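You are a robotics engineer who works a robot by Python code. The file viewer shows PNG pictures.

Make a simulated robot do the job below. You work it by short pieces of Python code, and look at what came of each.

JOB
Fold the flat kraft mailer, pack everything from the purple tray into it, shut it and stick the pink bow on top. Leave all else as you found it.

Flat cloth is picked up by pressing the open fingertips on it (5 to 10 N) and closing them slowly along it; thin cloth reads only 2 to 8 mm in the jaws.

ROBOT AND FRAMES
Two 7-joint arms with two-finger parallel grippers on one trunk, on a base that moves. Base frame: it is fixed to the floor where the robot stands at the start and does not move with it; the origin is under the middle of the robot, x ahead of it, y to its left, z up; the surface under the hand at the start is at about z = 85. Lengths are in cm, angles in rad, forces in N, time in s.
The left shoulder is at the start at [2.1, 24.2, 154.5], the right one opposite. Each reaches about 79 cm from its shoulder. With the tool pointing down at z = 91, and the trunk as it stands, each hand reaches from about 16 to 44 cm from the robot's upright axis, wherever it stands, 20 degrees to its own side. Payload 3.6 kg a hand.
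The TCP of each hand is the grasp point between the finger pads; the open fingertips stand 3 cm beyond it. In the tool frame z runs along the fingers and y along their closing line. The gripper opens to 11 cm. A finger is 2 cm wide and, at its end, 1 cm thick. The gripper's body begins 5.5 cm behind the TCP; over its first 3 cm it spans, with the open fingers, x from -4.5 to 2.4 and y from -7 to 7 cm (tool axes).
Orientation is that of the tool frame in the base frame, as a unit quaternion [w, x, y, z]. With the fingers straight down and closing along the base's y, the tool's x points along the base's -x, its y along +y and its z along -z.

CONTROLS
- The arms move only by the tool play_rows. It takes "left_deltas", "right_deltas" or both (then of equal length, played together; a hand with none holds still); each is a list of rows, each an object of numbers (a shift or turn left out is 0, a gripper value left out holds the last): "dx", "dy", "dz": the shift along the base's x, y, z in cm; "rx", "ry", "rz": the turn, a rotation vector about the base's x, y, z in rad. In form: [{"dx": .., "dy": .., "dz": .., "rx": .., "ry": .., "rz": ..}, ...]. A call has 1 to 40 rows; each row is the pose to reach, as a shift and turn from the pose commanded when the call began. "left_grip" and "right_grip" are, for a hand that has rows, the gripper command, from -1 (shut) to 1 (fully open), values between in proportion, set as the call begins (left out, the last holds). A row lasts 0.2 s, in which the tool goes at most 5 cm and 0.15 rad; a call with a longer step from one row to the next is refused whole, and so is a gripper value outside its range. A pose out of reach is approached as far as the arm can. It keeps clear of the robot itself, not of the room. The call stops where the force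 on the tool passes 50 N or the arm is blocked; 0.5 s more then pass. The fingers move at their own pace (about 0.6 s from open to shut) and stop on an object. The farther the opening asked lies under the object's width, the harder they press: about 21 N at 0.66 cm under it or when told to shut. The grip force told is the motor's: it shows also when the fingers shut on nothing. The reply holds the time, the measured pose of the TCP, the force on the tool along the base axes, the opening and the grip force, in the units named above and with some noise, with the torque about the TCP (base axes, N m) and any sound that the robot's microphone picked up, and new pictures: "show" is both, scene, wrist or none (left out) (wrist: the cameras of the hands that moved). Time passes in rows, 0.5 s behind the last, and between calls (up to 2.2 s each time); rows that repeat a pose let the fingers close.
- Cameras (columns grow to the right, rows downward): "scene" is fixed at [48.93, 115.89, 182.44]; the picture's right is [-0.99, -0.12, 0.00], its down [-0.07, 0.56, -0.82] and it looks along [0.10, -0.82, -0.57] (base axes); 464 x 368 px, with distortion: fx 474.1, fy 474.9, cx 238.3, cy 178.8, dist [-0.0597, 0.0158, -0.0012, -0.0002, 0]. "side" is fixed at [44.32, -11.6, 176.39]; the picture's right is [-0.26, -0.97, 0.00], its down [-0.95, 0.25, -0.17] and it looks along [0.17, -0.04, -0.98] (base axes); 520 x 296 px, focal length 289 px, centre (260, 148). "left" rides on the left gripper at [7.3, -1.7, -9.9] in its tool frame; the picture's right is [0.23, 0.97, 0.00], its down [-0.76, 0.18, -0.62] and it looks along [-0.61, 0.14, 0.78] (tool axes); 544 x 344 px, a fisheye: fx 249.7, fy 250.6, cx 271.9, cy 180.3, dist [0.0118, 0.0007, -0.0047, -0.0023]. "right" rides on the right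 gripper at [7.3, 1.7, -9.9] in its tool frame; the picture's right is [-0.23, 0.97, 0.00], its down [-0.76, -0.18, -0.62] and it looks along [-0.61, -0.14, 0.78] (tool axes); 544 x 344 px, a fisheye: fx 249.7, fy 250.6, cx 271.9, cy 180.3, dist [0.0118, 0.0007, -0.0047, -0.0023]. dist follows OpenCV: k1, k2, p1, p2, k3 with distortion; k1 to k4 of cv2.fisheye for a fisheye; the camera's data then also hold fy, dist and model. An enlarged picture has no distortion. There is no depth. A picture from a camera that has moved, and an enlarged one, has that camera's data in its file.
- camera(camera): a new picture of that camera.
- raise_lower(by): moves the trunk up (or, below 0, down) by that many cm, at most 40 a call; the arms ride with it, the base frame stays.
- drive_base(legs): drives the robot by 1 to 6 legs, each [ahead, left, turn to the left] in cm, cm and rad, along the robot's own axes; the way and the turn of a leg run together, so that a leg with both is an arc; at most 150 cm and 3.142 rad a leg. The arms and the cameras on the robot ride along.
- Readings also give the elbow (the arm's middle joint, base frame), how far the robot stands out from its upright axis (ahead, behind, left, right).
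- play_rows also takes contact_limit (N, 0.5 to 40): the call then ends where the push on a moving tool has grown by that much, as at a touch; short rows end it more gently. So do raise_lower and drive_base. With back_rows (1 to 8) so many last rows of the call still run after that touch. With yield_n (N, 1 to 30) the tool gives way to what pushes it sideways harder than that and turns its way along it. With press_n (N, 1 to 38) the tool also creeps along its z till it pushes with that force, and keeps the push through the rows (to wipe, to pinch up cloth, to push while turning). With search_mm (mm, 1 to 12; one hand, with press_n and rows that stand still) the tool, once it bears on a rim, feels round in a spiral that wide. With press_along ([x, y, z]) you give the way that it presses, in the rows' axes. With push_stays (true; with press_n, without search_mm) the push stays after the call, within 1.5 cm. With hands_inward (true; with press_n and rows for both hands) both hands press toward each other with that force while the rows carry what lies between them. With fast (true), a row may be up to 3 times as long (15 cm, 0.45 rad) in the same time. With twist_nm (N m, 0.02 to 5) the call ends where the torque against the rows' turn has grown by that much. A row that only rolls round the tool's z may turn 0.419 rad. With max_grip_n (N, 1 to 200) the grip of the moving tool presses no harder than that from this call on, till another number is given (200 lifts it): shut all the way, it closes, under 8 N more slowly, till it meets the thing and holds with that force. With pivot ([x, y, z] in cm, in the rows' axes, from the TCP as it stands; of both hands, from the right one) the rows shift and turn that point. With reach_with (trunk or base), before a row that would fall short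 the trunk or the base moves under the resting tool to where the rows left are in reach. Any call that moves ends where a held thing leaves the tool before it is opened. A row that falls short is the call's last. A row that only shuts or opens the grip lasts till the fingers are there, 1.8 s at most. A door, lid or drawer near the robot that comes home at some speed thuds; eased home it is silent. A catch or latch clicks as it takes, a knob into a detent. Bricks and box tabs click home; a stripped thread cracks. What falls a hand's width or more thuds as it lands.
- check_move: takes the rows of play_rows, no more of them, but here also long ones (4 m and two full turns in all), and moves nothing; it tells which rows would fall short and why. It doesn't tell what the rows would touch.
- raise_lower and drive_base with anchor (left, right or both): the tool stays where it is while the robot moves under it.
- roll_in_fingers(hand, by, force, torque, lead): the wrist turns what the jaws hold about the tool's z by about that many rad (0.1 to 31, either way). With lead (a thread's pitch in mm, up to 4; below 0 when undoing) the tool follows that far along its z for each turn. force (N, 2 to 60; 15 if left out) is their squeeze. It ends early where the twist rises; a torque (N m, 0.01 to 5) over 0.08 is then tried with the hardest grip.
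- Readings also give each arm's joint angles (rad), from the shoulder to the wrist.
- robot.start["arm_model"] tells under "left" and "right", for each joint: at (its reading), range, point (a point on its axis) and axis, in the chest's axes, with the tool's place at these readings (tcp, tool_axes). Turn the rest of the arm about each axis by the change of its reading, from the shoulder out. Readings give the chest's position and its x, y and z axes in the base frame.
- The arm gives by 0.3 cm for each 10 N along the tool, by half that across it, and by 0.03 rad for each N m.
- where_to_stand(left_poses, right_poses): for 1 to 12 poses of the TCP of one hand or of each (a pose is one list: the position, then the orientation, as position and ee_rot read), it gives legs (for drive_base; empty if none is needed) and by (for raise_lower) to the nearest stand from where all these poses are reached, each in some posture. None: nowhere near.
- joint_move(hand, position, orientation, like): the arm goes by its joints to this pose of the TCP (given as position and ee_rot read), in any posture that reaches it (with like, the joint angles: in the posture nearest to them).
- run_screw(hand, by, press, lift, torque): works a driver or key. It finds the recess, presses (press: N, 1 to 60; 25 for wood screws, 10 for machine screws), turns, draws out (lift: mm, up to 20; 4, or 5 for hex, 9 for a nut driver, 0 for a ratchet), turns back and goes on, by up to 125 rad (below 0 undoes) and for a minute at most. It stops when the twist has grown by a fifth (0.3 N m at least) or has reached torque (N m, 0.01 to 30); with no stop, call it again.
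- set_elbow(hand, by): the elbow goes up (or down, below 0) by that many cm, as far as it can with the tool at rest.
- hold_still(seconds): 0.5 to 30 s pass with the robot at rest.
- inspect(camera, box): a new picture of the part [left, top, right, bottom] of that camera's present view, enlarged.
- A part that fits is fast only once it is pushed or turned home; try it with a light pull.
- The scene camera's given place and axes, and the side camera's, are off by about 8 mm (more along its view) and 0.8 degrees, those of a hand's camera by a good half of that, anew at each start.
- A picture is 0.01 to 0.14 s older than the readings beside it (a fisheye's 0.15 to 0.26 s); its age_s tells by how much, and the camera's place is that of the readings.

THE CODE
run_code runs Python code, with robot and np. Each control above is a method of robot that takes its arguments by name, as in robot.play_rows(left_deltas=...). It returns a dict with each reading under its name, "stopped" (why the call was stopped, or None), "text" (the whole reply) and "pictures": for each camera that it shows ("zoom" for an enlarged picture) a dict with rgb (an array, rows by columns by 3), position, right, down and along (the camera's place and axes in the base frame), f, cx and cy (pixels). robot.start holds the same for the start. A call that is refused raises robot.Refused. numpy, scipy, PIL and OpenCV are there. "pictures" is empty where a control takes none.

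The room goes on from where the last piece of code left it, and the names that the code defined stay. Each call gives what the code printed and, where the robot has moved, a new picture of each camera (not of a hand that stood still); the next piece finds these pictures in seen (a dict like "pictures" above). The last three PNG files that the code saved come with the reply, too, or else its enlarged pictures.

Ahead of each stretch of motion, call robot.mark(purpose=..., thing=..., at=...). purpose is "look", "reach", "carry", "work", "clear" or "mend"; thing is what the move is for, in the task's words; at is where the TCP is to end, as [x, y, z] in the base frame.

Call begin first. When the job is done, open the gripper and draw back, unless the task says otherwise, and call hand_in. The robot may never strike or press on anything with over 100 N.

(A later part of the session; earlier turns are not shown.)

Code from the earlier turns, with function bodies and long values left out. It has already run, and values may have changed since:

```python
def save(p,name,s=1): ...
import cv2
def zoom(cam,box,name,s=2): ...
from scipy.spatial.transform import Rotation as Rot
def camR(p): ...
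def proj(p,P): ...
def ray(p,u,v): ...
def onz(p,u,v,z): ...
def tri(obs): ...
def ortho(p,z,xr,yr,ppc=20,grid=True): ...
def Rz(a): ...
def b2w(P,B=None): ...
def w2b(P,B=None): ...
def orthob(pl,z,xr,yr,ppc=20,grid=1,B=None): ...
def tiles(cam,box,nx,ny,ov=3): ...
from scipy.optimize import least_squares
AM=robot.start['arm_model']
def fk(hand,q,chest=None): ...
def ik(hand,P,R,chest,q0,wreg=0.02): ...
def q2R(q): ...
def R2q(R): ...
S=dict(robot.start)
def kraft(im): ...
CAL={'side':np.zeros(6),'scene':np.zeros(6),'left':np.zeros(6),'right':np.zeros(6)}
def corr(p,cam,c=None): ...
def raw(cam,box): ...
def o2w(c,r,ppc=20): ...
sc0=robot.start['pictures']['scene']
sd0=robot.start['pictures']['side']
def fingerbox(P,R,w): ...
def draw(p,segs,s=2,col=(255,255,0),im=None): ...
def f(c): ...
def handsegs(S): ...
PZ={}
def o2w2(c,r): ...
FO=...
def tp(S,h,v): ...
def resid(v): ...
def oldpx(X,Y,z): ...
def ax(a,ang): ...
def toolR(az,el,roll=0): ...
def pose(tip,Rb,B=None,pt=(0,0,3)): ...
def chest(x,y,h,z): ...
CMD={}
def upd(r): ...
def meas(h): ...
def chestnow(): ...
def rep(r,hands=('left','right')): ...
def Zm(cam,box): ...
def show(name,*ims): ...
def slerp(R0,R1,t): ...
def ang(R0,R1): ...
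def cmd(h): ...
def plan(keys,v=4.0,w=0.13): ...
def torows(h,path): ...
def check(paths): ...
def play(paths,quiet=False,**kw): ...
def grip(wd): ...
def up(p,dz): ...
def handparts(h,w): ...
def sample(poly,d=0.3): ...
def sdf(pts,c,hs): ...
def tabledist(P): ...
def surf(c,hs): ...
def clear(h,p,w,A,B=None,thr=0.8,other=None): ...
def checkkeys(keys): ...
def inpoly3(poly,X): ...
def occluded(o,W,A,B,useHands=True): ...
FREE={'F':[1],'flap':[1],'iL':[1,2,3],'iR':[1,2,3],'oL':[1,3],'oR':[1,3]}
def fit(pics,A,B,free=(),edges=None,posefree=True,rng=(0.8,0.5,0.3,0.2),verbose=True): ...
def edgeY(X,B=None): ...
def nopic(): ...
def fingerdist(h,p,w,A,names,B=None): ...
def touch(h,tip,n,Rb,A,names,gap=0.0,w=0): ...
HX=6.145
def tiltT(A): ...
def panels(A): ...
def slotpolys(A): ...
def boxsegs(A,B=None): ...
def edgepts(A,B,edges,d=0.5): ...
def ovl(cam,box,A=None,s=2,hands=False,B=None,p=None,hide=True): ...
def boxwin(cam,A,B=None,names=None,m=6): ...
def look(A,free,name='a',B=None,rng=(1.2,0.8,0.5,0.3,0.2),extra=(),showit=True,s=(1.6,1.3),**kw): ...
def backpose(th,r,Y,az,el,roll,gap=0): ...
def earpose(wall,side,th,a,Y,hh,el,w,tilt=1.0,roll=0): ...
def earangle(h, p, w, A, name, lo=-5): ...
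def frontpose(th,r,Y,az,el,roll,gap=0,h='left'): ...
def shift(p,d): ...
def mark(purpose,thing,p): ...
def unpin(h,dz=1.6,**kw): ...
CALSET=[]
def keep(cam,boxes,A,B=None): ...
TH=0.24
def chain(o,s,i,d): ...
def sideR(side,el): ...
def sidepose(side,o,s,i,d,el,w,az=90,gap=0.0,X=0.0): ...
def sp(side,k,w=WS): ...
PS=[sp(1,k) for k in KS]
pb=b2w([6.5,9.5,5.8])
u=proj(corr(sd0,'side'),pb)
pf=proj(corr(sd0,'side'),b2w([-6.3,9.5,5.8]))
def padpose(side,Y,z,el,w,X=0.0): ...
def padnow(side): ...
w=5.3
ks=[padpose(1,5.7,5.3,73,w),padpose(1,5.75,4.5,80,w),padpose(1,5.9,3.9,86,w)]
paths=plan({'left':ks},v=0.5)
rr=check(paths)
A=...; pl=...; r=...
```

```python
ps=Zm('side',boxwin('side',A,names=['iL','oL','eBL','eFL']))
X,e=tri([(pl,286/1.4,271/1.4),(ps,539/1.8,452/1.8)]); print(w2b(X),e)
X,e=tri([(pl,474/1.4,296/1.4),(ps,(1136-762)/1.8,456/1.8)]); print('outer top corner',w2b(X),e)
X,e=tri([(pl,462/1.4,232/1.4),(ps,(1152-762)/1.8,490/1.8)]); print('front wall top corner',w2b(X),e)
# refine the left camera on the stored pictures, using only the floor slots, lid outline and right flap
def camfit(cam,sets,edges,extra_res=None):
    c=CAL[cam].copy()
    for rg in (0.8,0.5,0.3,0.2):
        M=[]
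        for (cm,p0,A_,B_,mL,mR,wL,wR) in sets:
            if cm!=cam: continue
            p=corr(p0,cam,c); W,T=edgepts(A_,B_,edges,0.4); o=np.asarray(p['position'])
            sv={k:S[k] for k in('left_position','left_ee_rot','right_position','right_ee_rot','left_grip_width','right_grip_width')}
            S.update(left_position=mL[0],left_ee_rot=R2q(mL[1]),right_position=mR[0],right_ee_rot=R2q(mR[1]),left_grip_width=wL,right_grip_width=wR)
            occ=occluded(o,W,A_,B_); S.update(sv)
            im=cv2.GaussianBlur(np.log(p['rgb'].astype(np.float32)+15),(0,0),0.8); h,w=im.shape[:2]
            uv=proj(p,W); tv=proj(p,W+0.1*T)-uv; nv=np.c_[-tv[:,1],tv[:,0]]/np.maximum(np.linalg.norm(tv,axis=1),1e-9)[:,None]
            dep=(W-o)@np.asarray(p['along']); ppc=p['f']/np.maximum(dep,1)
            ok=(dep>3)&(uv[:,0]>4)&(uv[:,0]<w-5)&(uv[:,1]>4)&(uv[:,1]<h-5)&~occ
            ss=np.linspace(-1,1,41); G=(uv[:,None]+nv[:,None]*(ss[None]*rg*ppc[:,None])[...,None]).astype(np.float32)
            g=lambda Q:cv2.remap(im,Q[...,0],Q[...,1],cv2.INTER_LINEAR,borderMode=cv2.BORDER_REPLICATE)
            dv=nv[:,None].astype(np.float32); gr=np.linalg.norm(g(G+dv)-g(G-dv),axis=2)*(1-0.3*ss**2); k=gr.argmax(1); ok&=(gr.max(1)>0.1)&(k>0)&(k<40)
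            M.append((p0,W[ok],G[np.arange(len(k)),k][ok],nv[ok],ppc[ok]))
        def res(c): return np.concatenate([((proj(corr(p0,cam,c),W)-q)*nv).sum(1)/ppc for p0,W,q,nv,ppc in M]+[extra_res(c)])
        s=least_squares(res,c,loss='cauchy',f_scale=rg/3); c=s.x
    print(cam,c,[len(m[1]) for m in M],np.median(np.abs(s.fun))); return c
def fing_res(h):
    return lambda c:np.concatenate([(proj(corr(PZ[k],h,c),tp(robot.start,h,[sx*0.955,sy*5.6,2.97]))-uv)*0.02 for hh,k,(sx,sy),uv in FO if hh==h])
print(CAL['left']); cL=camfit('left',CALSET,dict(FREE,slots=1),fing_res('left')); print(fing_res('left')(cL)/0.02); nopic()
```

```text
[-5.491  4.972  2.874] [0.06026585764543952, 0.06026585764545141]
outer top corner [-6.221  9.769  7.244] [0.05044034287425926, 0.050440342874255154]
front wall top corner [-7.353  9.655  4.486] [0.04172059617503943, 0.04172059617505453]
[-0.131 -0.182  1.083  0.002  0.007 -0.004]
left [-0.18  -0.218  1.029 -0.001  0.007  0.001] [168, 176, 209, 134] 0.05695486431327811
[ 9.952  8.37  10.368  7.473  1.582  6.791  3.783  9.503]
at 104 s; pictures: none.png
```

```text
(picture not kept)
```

```python
CAL['left']=cL
for w,Y,z in((4.3,6.55,2.95),(3.3,7.3,2.45),(2.4,8.1,2.1)):
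    p=padpose(1,Y,z,90,w); r=play(plan({'left':[p]},v=0.4),left_grip=grip(w)); print(padnow(1),S['left_finger_force'])
    if r['stopped'] or np.linalg.norm(S['left_contact_force'])>12: break
pl=Zm('left',[150,0,420,250])
show('a',ovl(0,0,None,1.4,p=pl),ovl('side',boxwin('side',A,names=['iL','oL','eBL','eFL']),None,1.8))
```

```text
t 104.8 stopped None []
  left tip(box) [0.23 8.75 2.89] F(box) [-0.1 -3.4  3.5] w 4.36 q [ 0.6   0.5  -0.85  2.    1.69 -2.45  1.87] elb [ 47.  32. 102.]
(array([0.21, 6.57, 2.87]), array([ 0.24, 10.93,  2.91])) 1.4
t 105.7 stopped None []
  left tip(box) [0.18 8.83 2.68] F(box) [-1.4 -5.1 11.9] w 3.43 q [ 0.59  0.51 -0.83  1.99  1.67 -2.43  1.84] elb [ 46.  32. 102.]
(array([0.17, 7.12, 2.68]), array([ 0.19, 10.55,  2.68])) 4.7
at 106 s; pictures: scene, left, side, a.png
```

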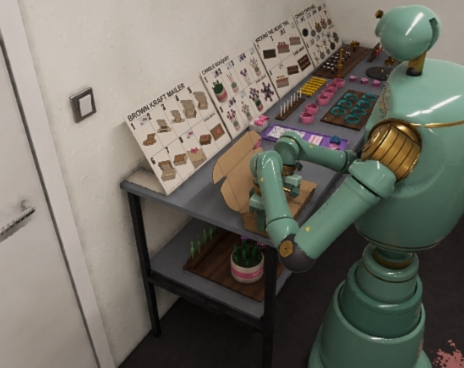

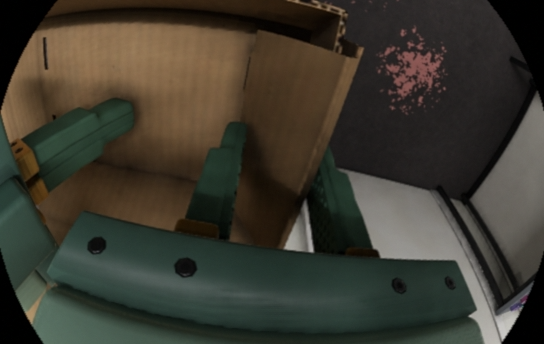

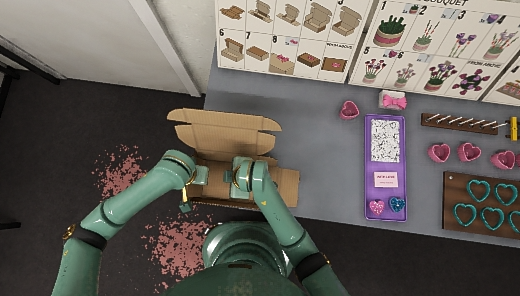

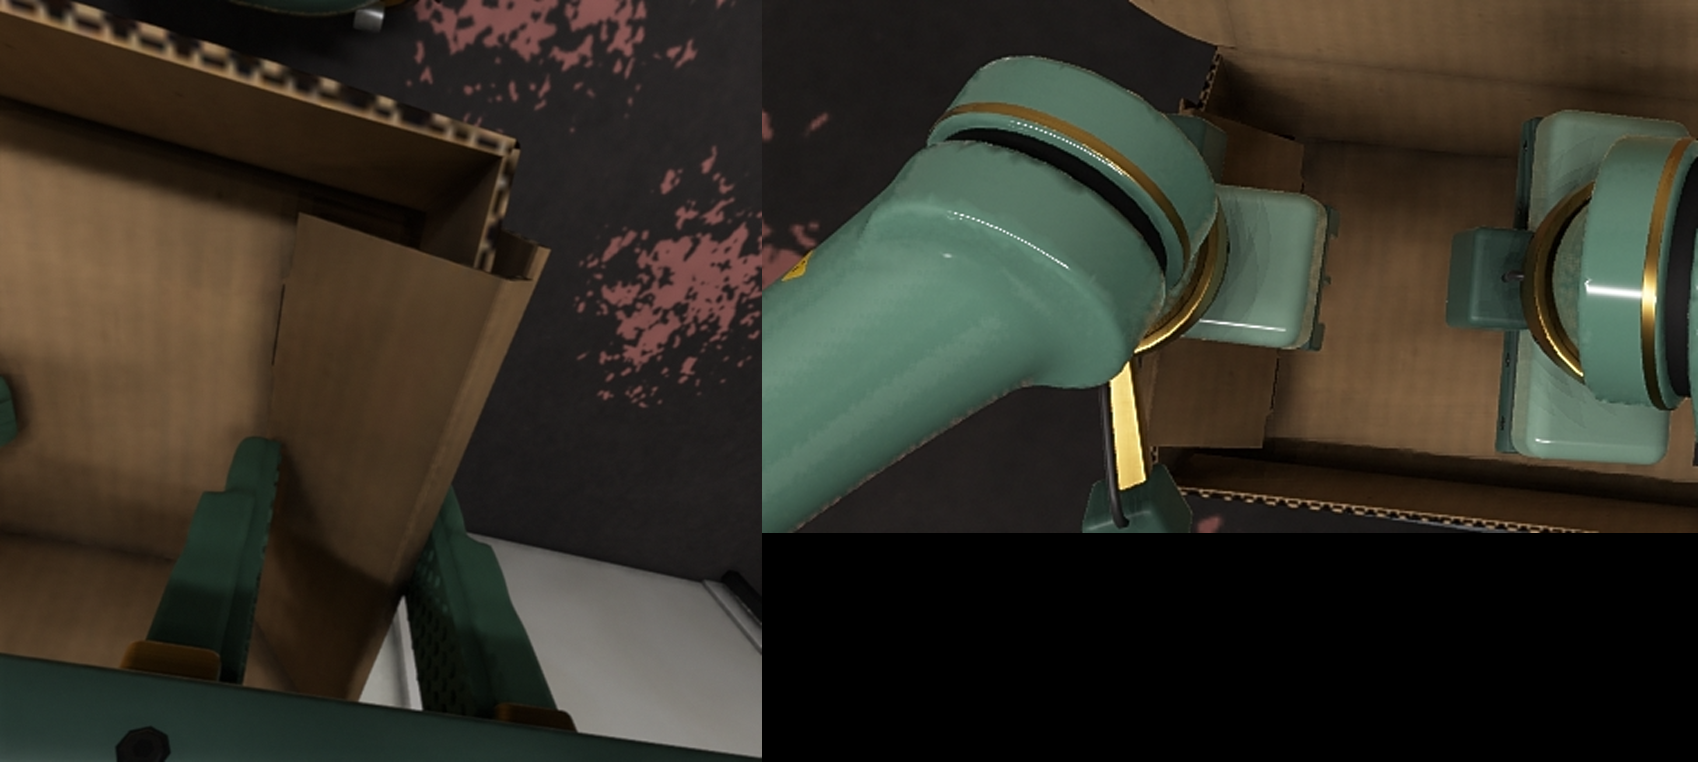

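```python
for w,Y,z in((2.4,8.05,2.3),(1.6,8.8,2.1)):
    p=padpose(1,Y,z,90,w); r=play(plan({'left':[p]},v=0.4),left_grip=grip(w)); print(padnow(1),S['left_finger_force'])
    if r['stopped'] or np.linalg.norm(S['left_contact_force'])>20: break
pl=Zm('left',[200,0,420,250])
show('a',ovl(0,0,None,1.4,p=pl),ovl('scene',boxwin('scene',A,names=['iL','oL','B','F','lid']),None,1.6))
```

```text
t 107.0 stopped None []
  left tip(box) [0.15 8.83 2.49] F(box) [ -0.2 -10.   11.5] w 3.03 q [ 0.58  0.51 -0.82  1.99  1.67 -2.41  1.82] elb [ 46.  32. 103.]
(array([0.14, 7.32, 2.51]), array([ 0.15, 10.35,  2.47])) 20.6
t 107.9 stopped None []
  left tip(box) [0.13 8.87 2.46] F(box) [  0.8 -14.6  13.3] w 3.0 q [ 0.58  0.51 -0.82  1.99  1.66 -2.4   1.81] elb [ 46.  32. 102.]
(array([0.13, 7.37, 2.48]), array([ 0.14, 10.37,  2.44])) 18.3
at 108 s; pictures: scene, left, side, a.png
```

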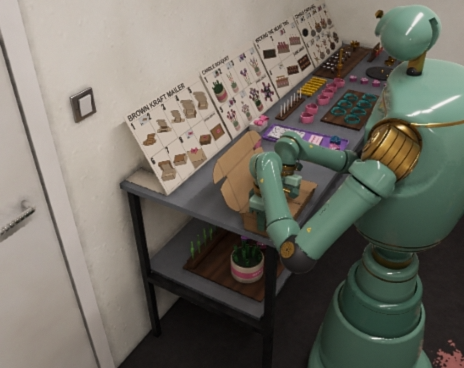

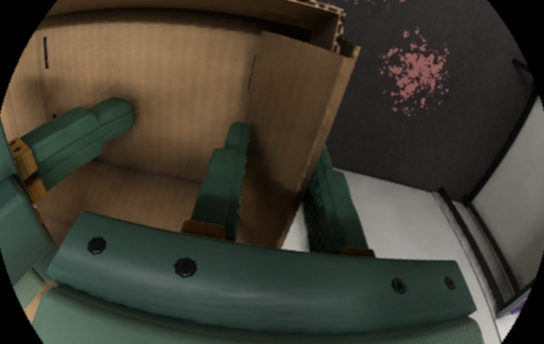

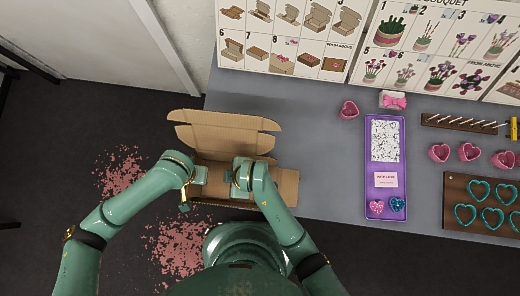

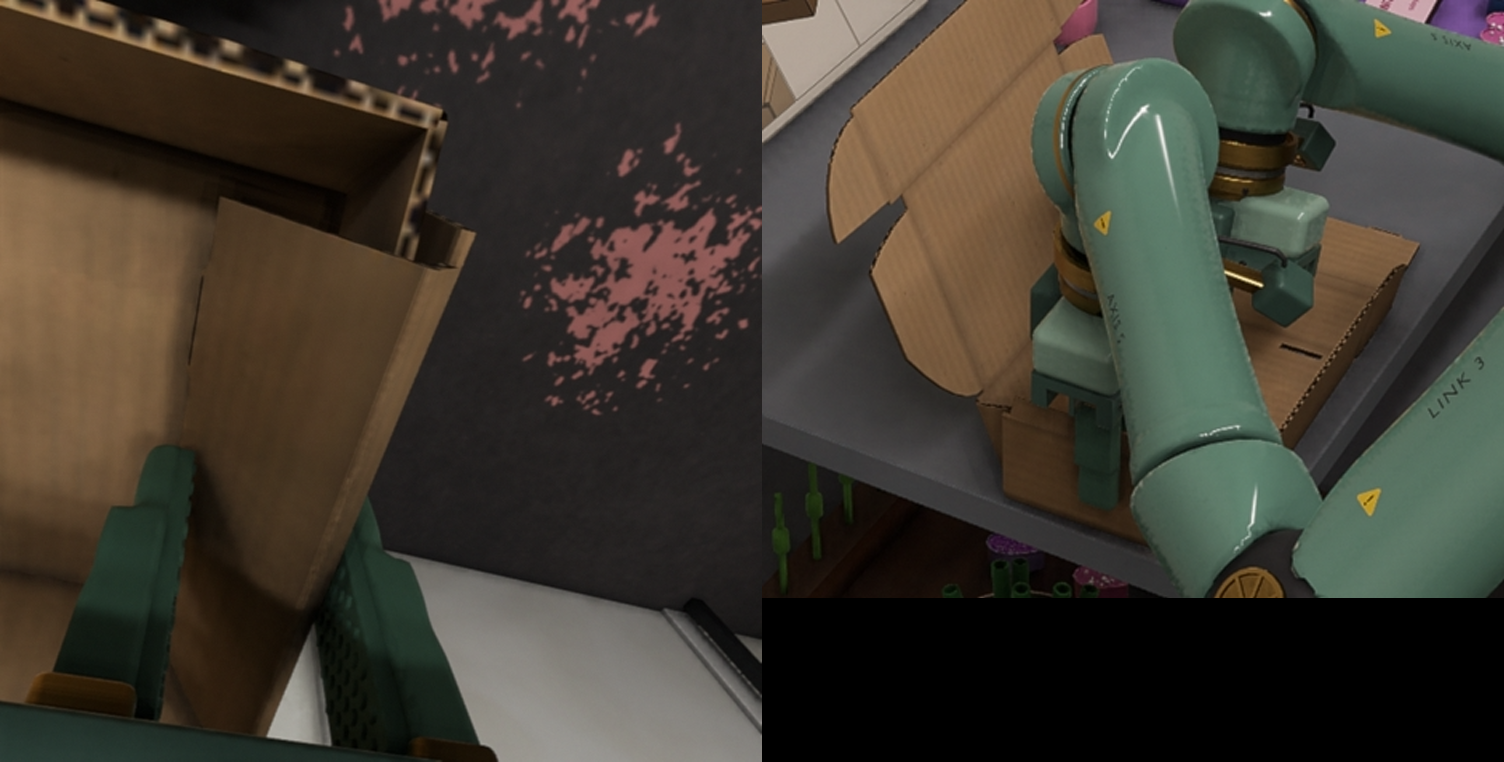

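```python
pA=Zm('left',[315,15,375,75]); pB=Zm('right',[250,170,370,230])
u=proj(corr(sc0,'scene'),b2w([6.3,9.8,5])); pC=Zm('scene',[u[0]-13,u[1]-10,u[0]+13,u[1]+10])
u=proj(corr(sd0,'side'),b2w([6.3,8.5,5])); pD=Zm('side',[u[0]-14,u[1]-9,u[0]+14,u[1]+9])
show('a',ovl(0,0,None,1.3,p=pA),ovl(0,0,None,1.6,p=pB)); show('b',ovl(0,0,None,1.5,p=pC),ovl(0,0,None,1.5,p=pD))
```

```text
at 108 s; pictures: a.png, b.png
```

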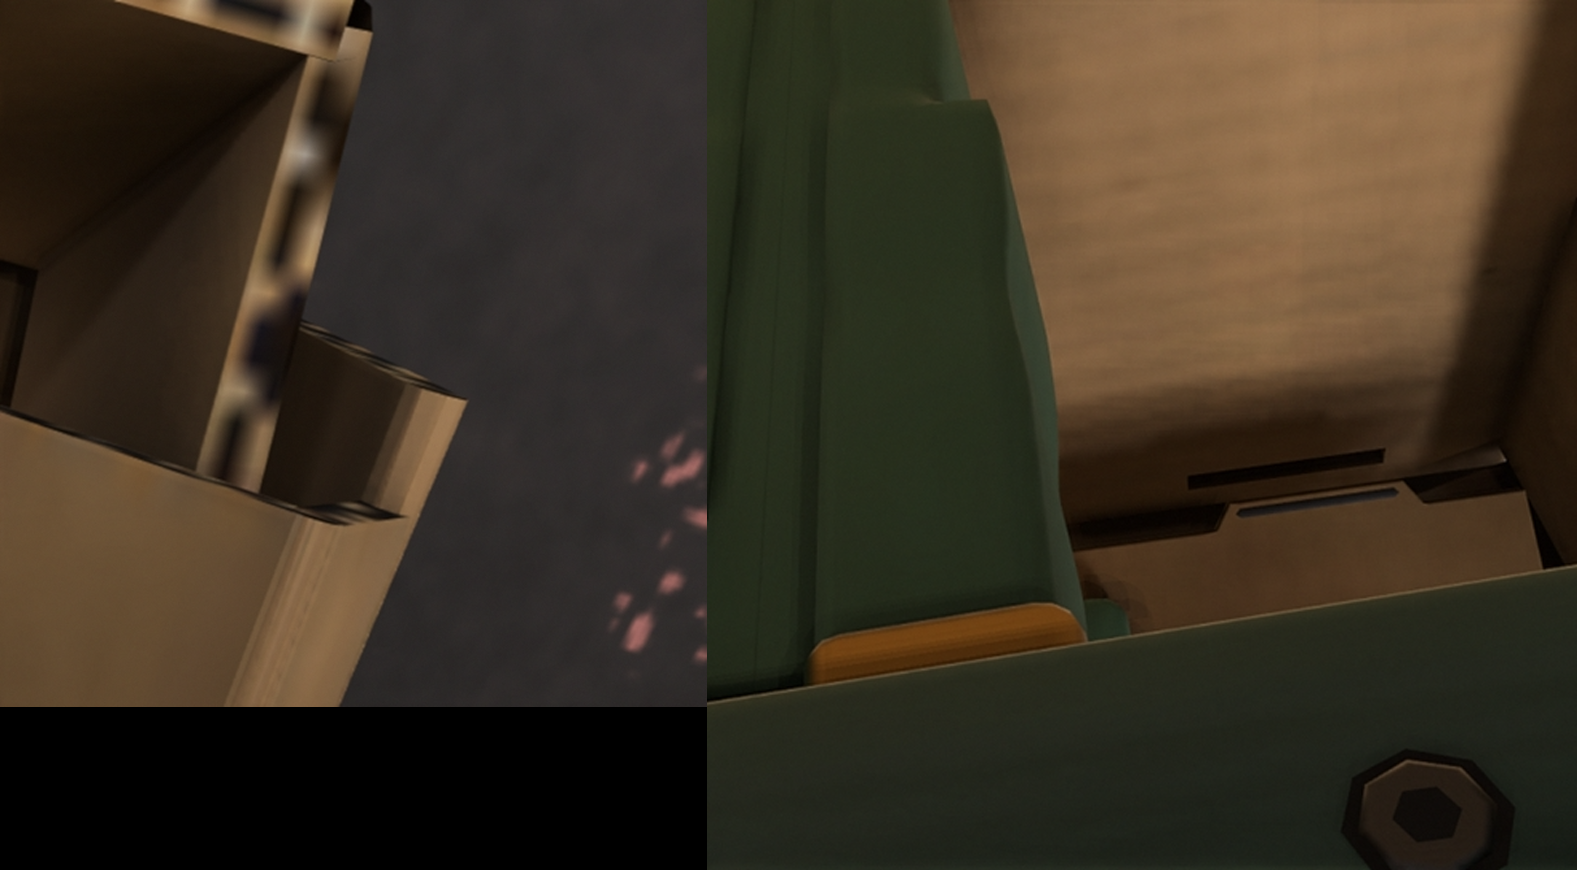

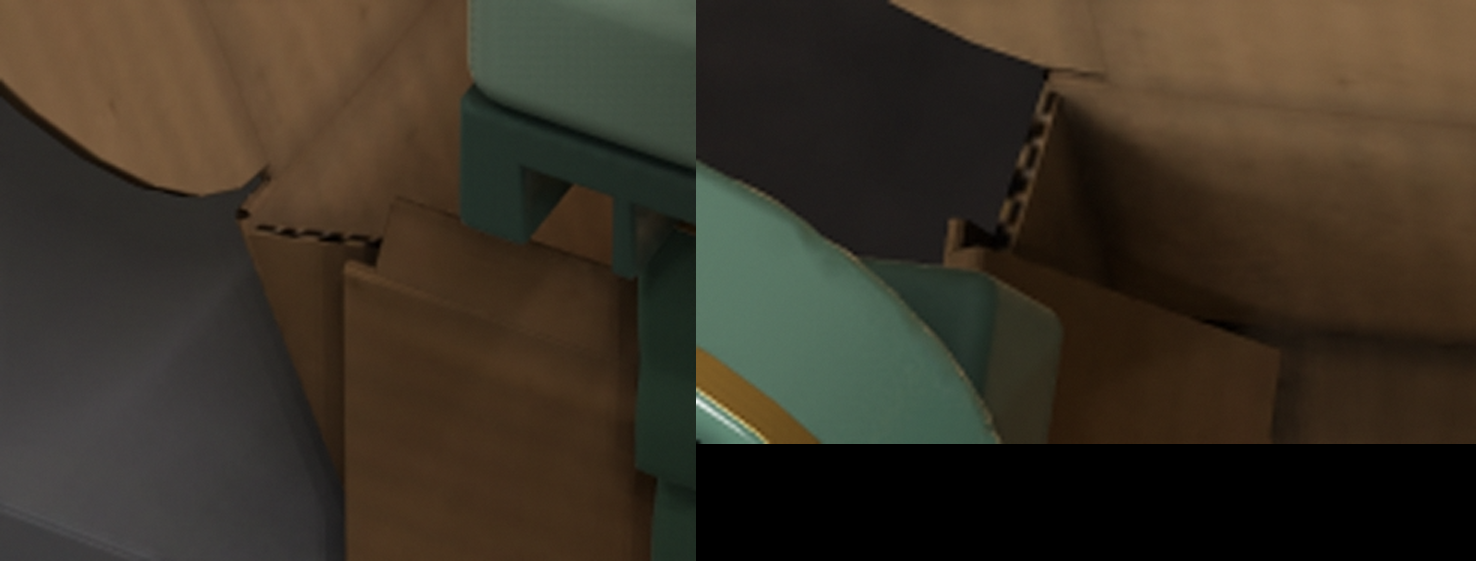

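```python
w=4.2; p=padpose(1,6.4,3.05,90,w); mark('mend','kraft mailer side wall',p)
r=play(plan({'left':[p]},v=0.5),left_grip=grip(w)); print(padnow(1),S['left_finger_force'])
A.update(oL=89,sL=35,iL=100,eFL=86,eBL=86)
A,BOX=look(A,('F','B','lid'),rng=(1.0,0.8,0.5,0.3,0.2),showit=False)
ps=Zm('side',[140,100,260,200]); P,R=meas('left')
sg=[]
for zz,rad in((-16,4),(-20,5.5)):
    c=np.array([P+R@[rad*np.cos(a),rad*np.sin(a),zz] for a in np.linspace(0,2*np.pi,30)]); sg+=list(zip(c[:-1],c[1:]))
im=draw(ps,sg,2,(255,0,0)); im=draw(ps,[(b2w([6.0,8,z]),b2w([6.0,15,z])) for z in (18,24)],2,(0,255,255),im); show('a',im)
```

```text
t 108.8 stopped None []
  left tip(box) [0.19 8.59 2.93] F(box) [ 0.6 -1.9  0.6] w 4.18 q [ 0.62  0.51 -0.86  1.99  1.7  -2.44  1.88] elb [ 47.  32. 103.]
(array([0.19, 6.5 , 2.91]), array([ 0.19, 10.68,  2.95])) 0.4
fit o [52.97 -2.65 85.15] yaw -21.03 {'F': np.float64(78.7), 'B': np.float64(69.5), 'lid': np.float64(-2.3)} n [233, 221] med 0.036
at 109 s; pictures: scene, left, side, a.png
```

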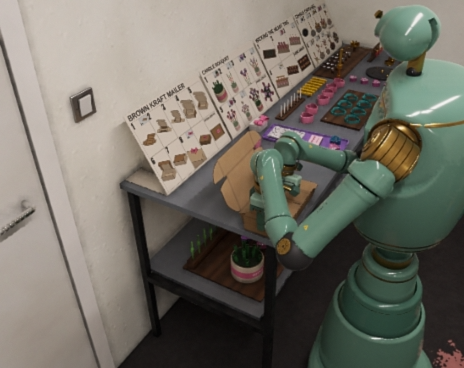

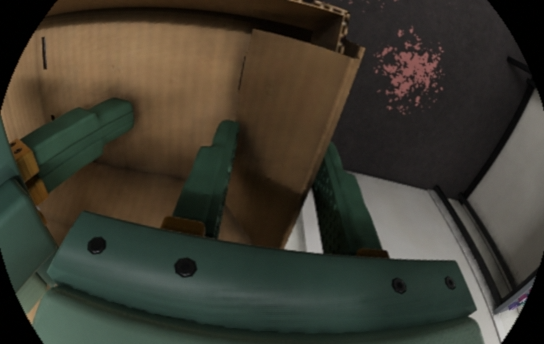

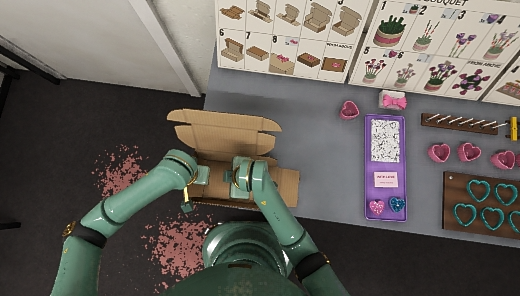

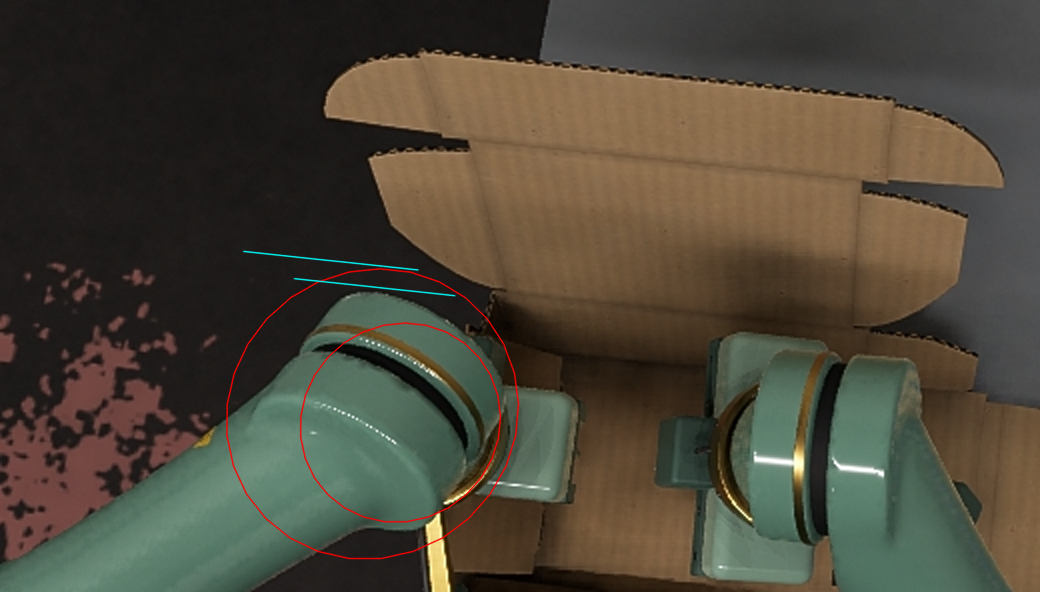

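```python
def lidpose(th,r,Y,az,el,roll,gap=0,h='right',lid=-2.3):
    t=np.radians(th); return touch(h,(HX+r*np.cos(t),Y,0.12+r*np.sin(t)),(np.sin(t),0,-np.cos(t)),toolR(az,el,roll),{'B':th,'lid':lid},['B','lid','flap','wR','wL','cR','cL'],gap)
for az,el,roll,Y in((112,15,-120,-4),(112,25,-135,-4),(120,25,-180,-5)):
    PL_=[lidpose(69.5,15,Y,az,el,roll,1.0),lidpose(80,15,Y,az,el,roll),lidpose(90,15,Y,az,el,roll)]
    print(az,el,roll,[clear('right',p,0,dict(A,B=t),None,1.0) for p,t in zip(PL_,(69.5,80,90))])
    P,R=cmd('right')
    k1=pose((0.5,-6,4),toolR(90,62,180)); k2=pose((2,-17,11),toolR(95,45,180+0.3*((roll%360)-180))); k3=pose((12,-17.5,14),toolR(105,30,180+0.7*((roll%360)-180))); k4=shift(PL_[0],(1.2,-5,0))
    pa=plan({'right':[k1,k2,k3,k4]+PL_},v=3.5)
    print(len(pa['right']),[c for c in [clear('right',p,0,A,None,1.0) for p in pa['right'][:-4]] if c]); check(pa)
nopic()
```

```text
112 15 -120 ['body/cR -0.99 body/flap 0.93', 'body/cR -1.03 tip/lid 0.04 fin/lid 0.19 fin/wR 0.93', 'body/cR -0.52 tip/lid 0.05 fin/lid 0.36']
18 ['tip/wR 0.83', 'body/cR -0.13']
right hand would fall short: row 8, 9, 10, 11, 12, 18 (row 8: joint 5, 6 at its end (1 is at the shoulder); short by 1.4 cm and 0.052 rad; another posture of the arm reaches the last pose; with reach_with the robot looks for a place from which the rows are in reach)
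112 25 -135 ['body/cR -1.72 body/flap -0.14', 'body/cR -1.74 body/flap -0.14 tip/lid 0.07 fin/lid 0.07 fin/wR 0.70', 'body/cR -1.07 tip/lid -0.00 fin/lid 0.21 body/flap 0.44']
18 ['tip/wR 0.66', 'body/cR -0.73']
right hand would fall short: row 8, 9, 10, 11 (row 8: joint 5, 6 at its end (1 is at the shoulder); short by 0.9 cm and 0.035 rad; another posture of the arm reaches the last pose; with reach_with the robot looks for a place from which the rows are in reach)
120 25 -180 ['body/cR -0.82 aux/cR 0.35', 'body/cR -0.96 tip/lid 0.03 fin/lid 0.25 aux/cR 0.67 fin/wR 0.94', 'body/cR -0.52 tip/lid -0.04 fin/lid 0.42']
18 ['body/cR 0.84']
right hand would fall short: row 8, 9, 10, 11, 12, 18 (row 8: joint 5, 6 at its end (1 is at the shoulder); short by 0.8 cm and 0.017 rad; another posture of the arm reaches the last pose; with reach_with the robot looks for a place from which the rows are in reach)
at 109 s; pictures: scene, side, none.png
```

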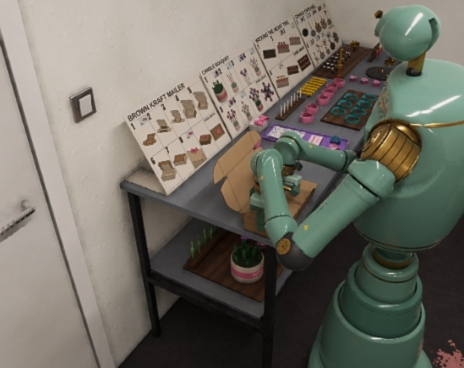

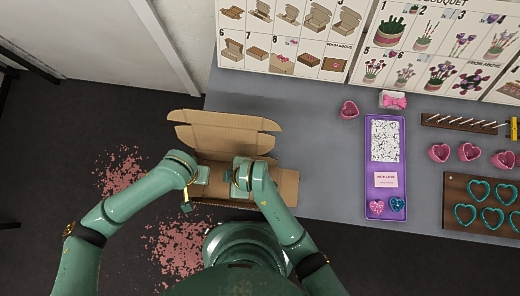

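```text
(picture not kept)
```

```python
def allik(h,P,R,ch,n=24,seed=0):
    rg=np.array(AM[h]['range']); rs=np.random.RandomState(seed); out=[]
    for i in range(n):
        q0=np.r_[0.2,0.3,0,1.7,rs.uniform(rg[4:,0],rg[4:,1])]
        def f(q):
            p,r,pts=fk(h,q,ch); return np.r_[p-P,20*Rot.from_matrix(r@R.T).as_rotvec(),0.3*(q[1]-0.3)]
        s=least_squares(f,q0,bounds=(rg[:,0]+0.02,rg[:,1]-0.02),max_nfev=50)
        if np.linalg.norm(s.fun[:6])<0.1 and not any(np.abs(s.x[4:]-o[4:]).max()<0.5 for o in out): out.append(s.x)
    return sorted(out,key=lambda q:np.sign(q[5]))
ch=chestnow()
tests={'lid':lidpose(80,11,-7.5,94,12,-30),'earB0':earpose('B',-1,83,-2.4,13.2,2.9,16,3.45,0.3),'earB1':earpose('B',-1,83,3.3,4.9,2.9,14,3.45,1),'earF0':earpose('F',-1,83,-2.4,13.2,2.9,16,3.45,0.3),'earF1':earpose('F',-1,83,3.3,4.9,2.9,16,3.45,1),
 'sw0':sidepose(-1,12,0,0,3.8,30,1,75),'sw90':sidepose(-1,93,8,2,3.9,33,6.6,90),'sw180':sidepose(-1,91,84,6,3.9,67,6.6,90),'pinch':padpose(-1,9,2.1,90,1.2)}
for n,(P,R) in tests.items(): print(n,[q.round(1) for q in allik('right',P,R,ch,14)])
```

```text
lid [array([ 0.5,  0.3, -0.4,  1.4,  2.2, -1.5,  1.7]), array([ 1.5,  0.6, -2.2,  1.4, -2.4, -0.9,  0.4]), array([ 1.6,  0.4, -2.5,  1.4,  0.6,  1.1,  2.8]), array([ 0.5,  0.3, -0.4,  1.4, -1.8,  1.5, -2.3])]
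earB0 [array([ 0.4,  0.3, -0.3,  1.3,  2.1, -1.6,  2.1]), array([ 0.7,  0.6, -1.1,  1.3,  2.7, -1.1,  1.7]), array([ 0.4,  0.3, -0.3,  1.3, -1.9,  1.6, -2. ])]
earB1 [array([ 0.3,  0.3, -0.5,  1.5,  2. , -1.3,  2.1]), array([ 1.2,  0.6, -2. ,  1.5, -2.6, -0.7,  0.9]), array([ 0.3,  0.3, -0.5,  1.5, -1.8,  1.3, -1.7])]
earF0 [array([-0.3,  0.3, -0.1,  2. ,  1.9, -1.5,  2. ]), array([ 1.2,  0.9, -2.4,  2. , -2. , -0.6, -0.2]), array([-0.2,  0.7, -0.5,  2. ,  2.1, -1. ,  1.8]), array([ 1.3,  0.8, -2.5,  2. ,  1. ,  0.7,  2.5]), array([-0.3,  0.3, -0.1,  2. , -2.1,  1.5, -2. ])]
earF1 [array([-0. ,  0.3, -0.4,  1.9,  1.8, -1.2,  2. ]), array([ 0.4,  0.7, -1.1,  1.9,  2. , -0.5,  1.7]), array([ 1.3,  0.6, -2.3,  1.9,  1.2,  0.6,  2.5]), array([-0. ,  0.3, -0.4,  1.9, -2. ,  1.2, -1.8])]
sw0 [array([-0.2,  0.3,  0. ,  1.9,  1.7, -1.5,  0.7]), array([ 1.3,  1. , -2.3,  1.9, -2. , -0.4, -1.6]), array([ 0.5,  1.1, -1.3,  1.9, -0.9,  0.3,  3. ])]
sw90 [array([ 0.3,  0.6, -0.6,  2. ,  1.7, -1.3,  1.1]), array([ 1.8,  0.7, -2.5,  2. , -1.9, -0.3, -1.5]), array([ 0.1,  0.1, -0.1,  2. , -2.7,  2. ,  3. ]), array([ 0.2,  0.4, -0.4,  2. , -2.4,  1.6, -3. ]), array([ 0.1, -0.3,  0.2,  2. ,  2.8,  2.6,  2.3]), array([ 1.7,  0.7, -2.4,  2. ,  0.9,  0.2,  1.7])]
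sw180 [array([ 0.5,  0.3, -0.8,  2. ,  1.5, -2.1,  1.8]), array([ 1.8,  0.3, -2.4,  2. ,  1.4, -0.5,  2. ]), array([ 0.3,  0. , -0.5,  2. ,  2.7,  2.4,  3. ]), array([ 0.7,  0.4, -1. ,  2. , -2.8,  1.9, -2.5])]
pinch [array([ 0.2, -0.4, -0.4,  1.8,  0.9, -2.8,  1.6]), array([ 0.9,  0.3, -1.2,  1.8,  1.6, -2.2,  2.2]), array([ 0.2, -0.4, -0.4,  1.8,  1.5,  2.8,  2.2]), array([ 0.7,  0.2, -1. ,  1.8,  2.8,  2.5, -2.9]), array([ 0.5,  0.1, -0.8,  1.8,  2.4,  2.7,  3. ]), array([ 1. ,  0.3, -1.4,  1.8, -2.8,  2. , -2.3])]
at 109 s; pictures: none, as the robot has not moved
```

```python
qR=np.array(S['right_joint angles'])
def simjoint(h,q0,q1,w,A,n=16,thr=5):
    res=[]
    for t in np.linspace(0,1,n):
        P,R,pts=fk(h,q0+(q1-q0)*t,ch); c=clear(h,(P,R),w,A,None,thr)
        res.append((round(t,2),w2b(P+3*R[:,2]).round(0),' '.join(c.split(' ')[:2])))
    return res
pB=pose((12,-19,10.5),toolR(92,14,-20))
qB,e=ik('right',*pB,ch,np.array([0.4,0.3,-0.3,1.4,2.1,-1.5,1.9])); print(qB,e)
for st in (pose((-1,-13,9),toolR(88,55,180)),pose((-2,-20,10),toolR(80,50,190))):
    qA,e=ik('right',*st,ch,qR); print(qA,e); check({'right':[st]})
    for x in simjoint('right',qA,qB,0,A,11): print('  ',x)
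nopic()
```

```text
[ 0.458  0.457 -0.253  1.375  2.346 -1.712  1.867] 1.3215091150106544e-05
[ 0.178  0.062 -0.221  2.201  2.842  2.535  1.271] 2.205543209127087e-05
every row is in reach
   (np.float64(0.0), array([ -1., -13.,   9.]), '')
   (np.float64(0.1), array([  8., -18.,   7.]), 'tip/eBR 3.14')
   (np.float64(0.2), array([ 16., -23.,   8.]), '')
   (np.float64(0.3), array([ 23., -27.,  12.]), '')
   (np.float64(0.4), array([ 27., -28.,  18.]), '')
   (np.float64(0.5), array([ 29., -27.,  23.]), '')
   (np.float64(0.6), array([ 28., -24.,  26.]), '')
   (np.float64(0.7), array([ 25., -20.,  26.]), '')
   (np.float64(0.8), array([ 21., -17.,  23.]), '')
   (np.float64(0.9), array([ 17., -16.,  18.]), 'tip/cR 2.29')
   (np.float64(1.0), array([ 12., -19.,  10.]), '')
[0.042 0.035 0.099 2.33  2.842 2.667 1.244] 3.271033936359205e-05
every row is in reach
   (np.float64(0.0), array([ -2., -20.,  10.]), '')
   (np.float64(0.1), array([  6., -26.,   7.]), '')
   (np.float64(0.2), array([ 14., -32.,   8.]), '')
   (np.float64(0.3), array([ 20., -36.,  12.]), '')
   (np.float64(0.4), array([ 25., -37.,  17.]), '')
   (np.float64(0.5), array([ 28., -35.,  23.]), '')
   (np.float64(0.6), array([ 28., -30.,  27.]), '')
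   (np.float64(0.7), array([ 26., -25.,  28.]), '')
   (np.float64(0.8), array([ 22., -20.,  25.]), '')
   (np.float64(0.9), array([ 17., -17.,  18.]), 'tip/cR 3.10')
   (np.float64(1.0), array([ 12., -19.,  10.]), '')
at 109 s; pictures: scene, side, none.png
```

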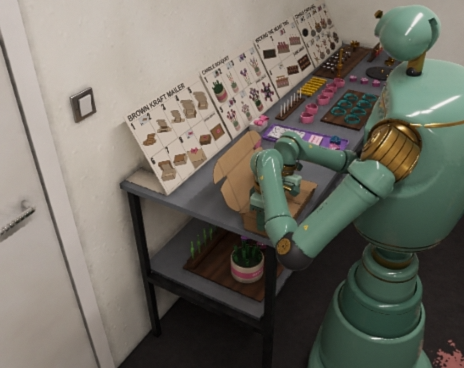

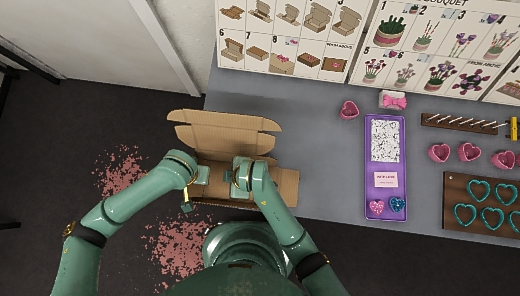

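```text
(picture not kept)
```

```python
play({'left':[shift(cmd('left'),(0,-0.1,-0.2))]})
st=pose((-2,-20,11),toolR(80,50,190)); pB=pose((12,-22,11),toolR(92,14,-20))
mark('reach','kraft mailer back wall',pB)
unpin('right')
k1=pose((0.3,-6,4),toolR(88,64,180))
pa=plan({'right':[k1,st]},v=3.5); rr=check(pa)
r=play(pa); rep(r,['left'])
qB,e=ik('right',*pB,chestnow(),np.array([0.4,0.3,-0.3,1.4,2.1,-1.5,1.9]))
for x in simjoint('right',np.array(S['right_joint angles']),qB,0,A,11): print('  ',x)
```

```text
t 109.3 stopped None []
  left tip(box) [0.14 8.57 2.77] F(box) [-1.   0.7  1.2] w 4.18 q [ 0.61  0.5  -0.86  1.99  1.69 -2.44  1.88] elb [ 47.  32. 103.]
   [cmd reset to measured] right [-0.02  0.05 -1.16]
every row is in reach
t 112.0 stopped None []
  right tip(box) [ -2.03 -20.04  10.95] F(box) [0.6 0.1 0.3] w 0.01 q [0.06 0.05 0.1  2.36 2.83 2.72 1.24] elb [ 15. -25.  95.]
t 112.0 stopped None []
  left tip(box) [0.24 8.49 2.69] F(box) [-0.3 -0.7  0.4] w 4.18 q [ 0.61  0.5  -0.86  1.99  1.69 -2.44  1.87] elb [ 47.  31. 103.]
   (np.float64(0.0), array([ -2., -20.,  11.]), '')
   (np.float64(0.1), array([  6., -26.,   8.]), '')
   (np.float64(0.2), array([ 14., -32.,   9.]), '')
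   (np.float64(0.3), array([ 20., -36.,  13.]), '')
   (np.float64(0.4), array([ 25., -38.,  18.]), '')
   (np.float64(0.5), array([ 28., -36.,  24.]), '')
   (np.float64(0.6), array([ 28., -32.,  28.]), '')
   (np.float64(0.7), array([ 26., -26.,  28.]), '')
   (np.float64(0.8), array([ 22., -22.,  25.]), '')
   (np.float64(0.9), array([ 17., -20.,  19.]), '')
   (np.float64(1.0), array([ 12., -22.,  11.]), '')
at 112 s; pictures: scene, right, side
```

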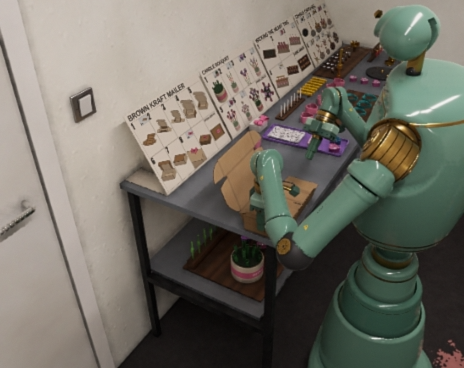

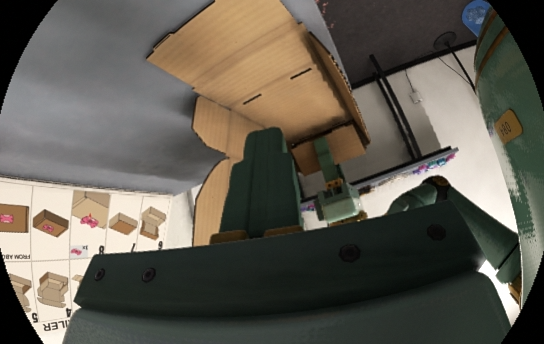

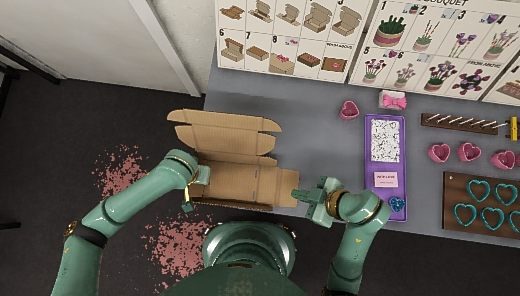

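```python
pr=Zm('right',[285,105,385,185])
A,BOX=look(A,('F','B','lid'),rng=(1.0,0.8,0.5,0.3,0.2),showit=False)
keep('right',[[140,0,380,200]],A)
A3,_=fit([pr,Zm('left',[200,0,420,250]),Zm('side',boxwin('side',A,names=['iL','oL','eBL','eFL']))],A,BOX,free=('oL','sL','iL'),edges={'iL':[1,2,3],'oL':[1,3],'sL':[1,3]},posefree=False,rng=(0.8,0.5,0.3))
show('a',ovl(0,0,A3,1.8,p=pr)); print(padnow(1))
try:
    r=upd(robot.joint_move(hand='right',position=[float(x) for x in pB[0]],orientation=R2q(pB[1]),like=[float(x) for x in qB])); CMD['right']=meas('right'); rep(r)
except robot.Refused as ex: print('REFUSED',ex)
```

```text
fit o [52.92 -2.68 85.15] yaw -21.09 {'F': np.float64(78.6), 'B': np.float64(69.2), 'lid': np.float64(-1.8)} n [306, 229] med 0.039
fit o [52.92 -2.68 85.15] yaw -21.09 {'oL': np.float64(92.2), 'sL': np.float64(32.8), 'iL': np.float64(108.8)} n [28, 26, 20] med 0.040
(array([0.26, 6.43, 2.67]), array([ 0.26, 10.61,  2.71]))
t 117.3 stopped None []
  left tip(box) [0.32 8.58 2.59] F(box) [-0.4 -0.3  0.7] w 4.21 q [ 0.61  0.5  -0.86  1.99  1.69 -2.44  1.87] elb [ 47.  31. 103.]
  right tip(box) [ 12.04 -21.98  10.99] F(box) [-0.2  0.2  0.2] w 0.01 q [ 0.46  0.53 -0.25  1.36  2.44 -1.74  1.86] elb [ 21. -41. 102.]
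at 117 s; pictures: scene, right, side, a.png
```

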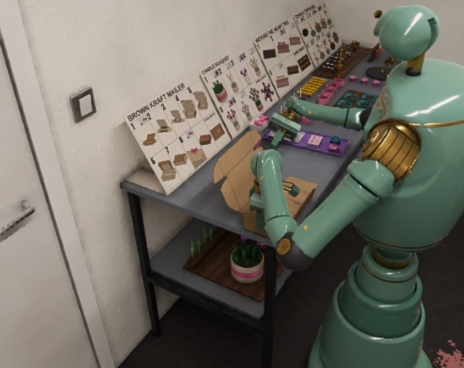

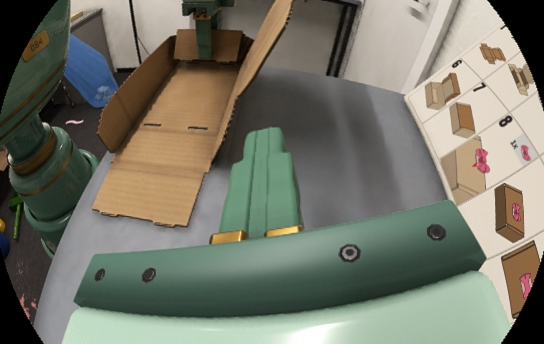

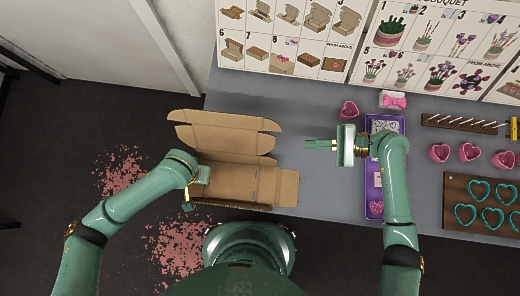

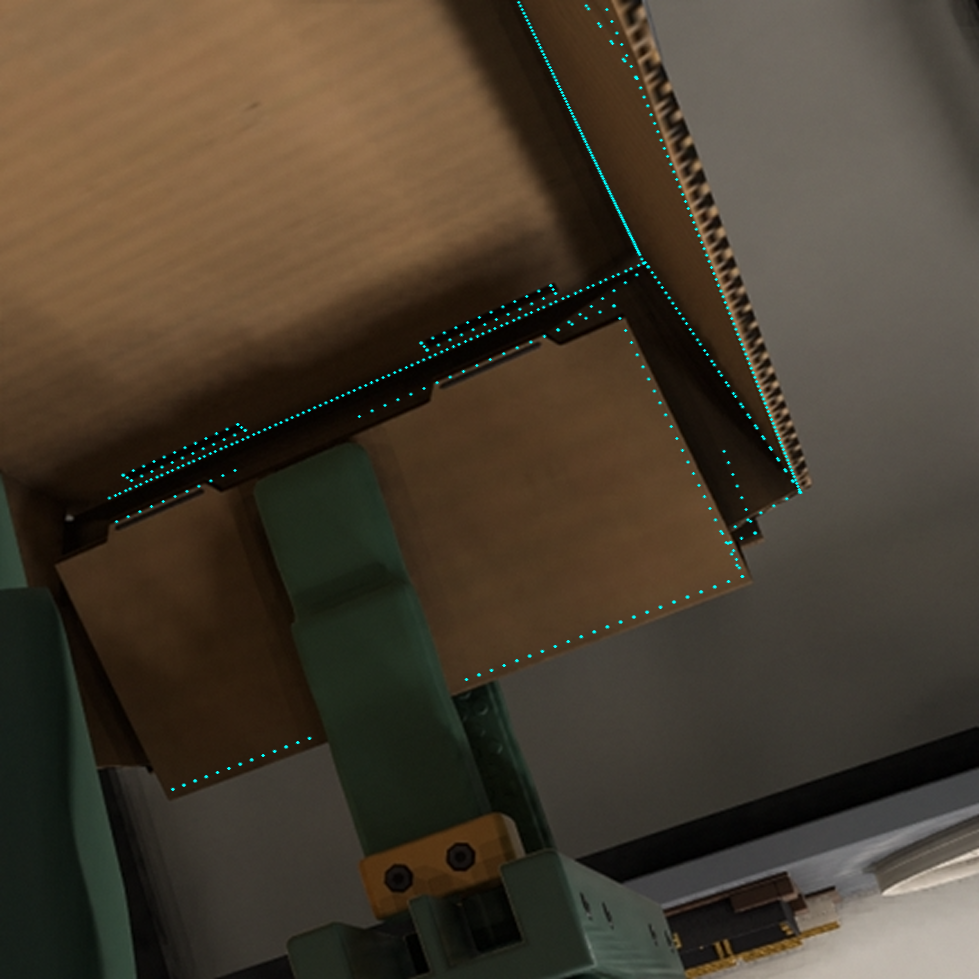

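```python
A.update(oL=92,sL=33,iL=109)
def wallgrip(wall,side,th,hh,Y,el):
    sx=1 if wall=='B' else -1; t=np.radians(th); u=np.array([sx*np.cos(t),0,np.sin(t)])
    return pose(np.array([sx*HX,side*Y,TH/2])+hh*u,ax((0,1,0),sx*(90-th))@toolR(-90*side,el,0))
g0=wallgrip('B',-1,69.2,4.9,17.5,14); g1=wallgrip('B',-1,69.2,4.6,7.2,14)
pa=plan({'right':[g0,g1]},v=[3,2]); print([c for c in [clear('right',p,2.6,A,None,0.8) for p in pa['right']] if c])
rot=[wallgrip('B',-1,t,4.6,7.2,14) for t in (76,83,90)]
rr=check(plan({'right':[g0,g1]+rot}))
if 'every row' in rr['text']:
    mark('reach','kraft mailer back wall',g1)
    r=play(pa,right_grip=grip(2.6))
    show('a',ovl('right',[130,20,420,260],A,1.4))
```

```text
['body/eBR 0.71']
every row is in reach
t 120.1 stopped None []
  right tip(box) [ 7.95 -7.31  4.44] F(box) [-0.3 -0.   0.3] w 2.6 q [ 0.44  0.34 -0.54  1.35  2.2  -1.38  2.36] elb [ 23. -35.  99.]
at 120 s; pictures: scene, right, side, a.png
```

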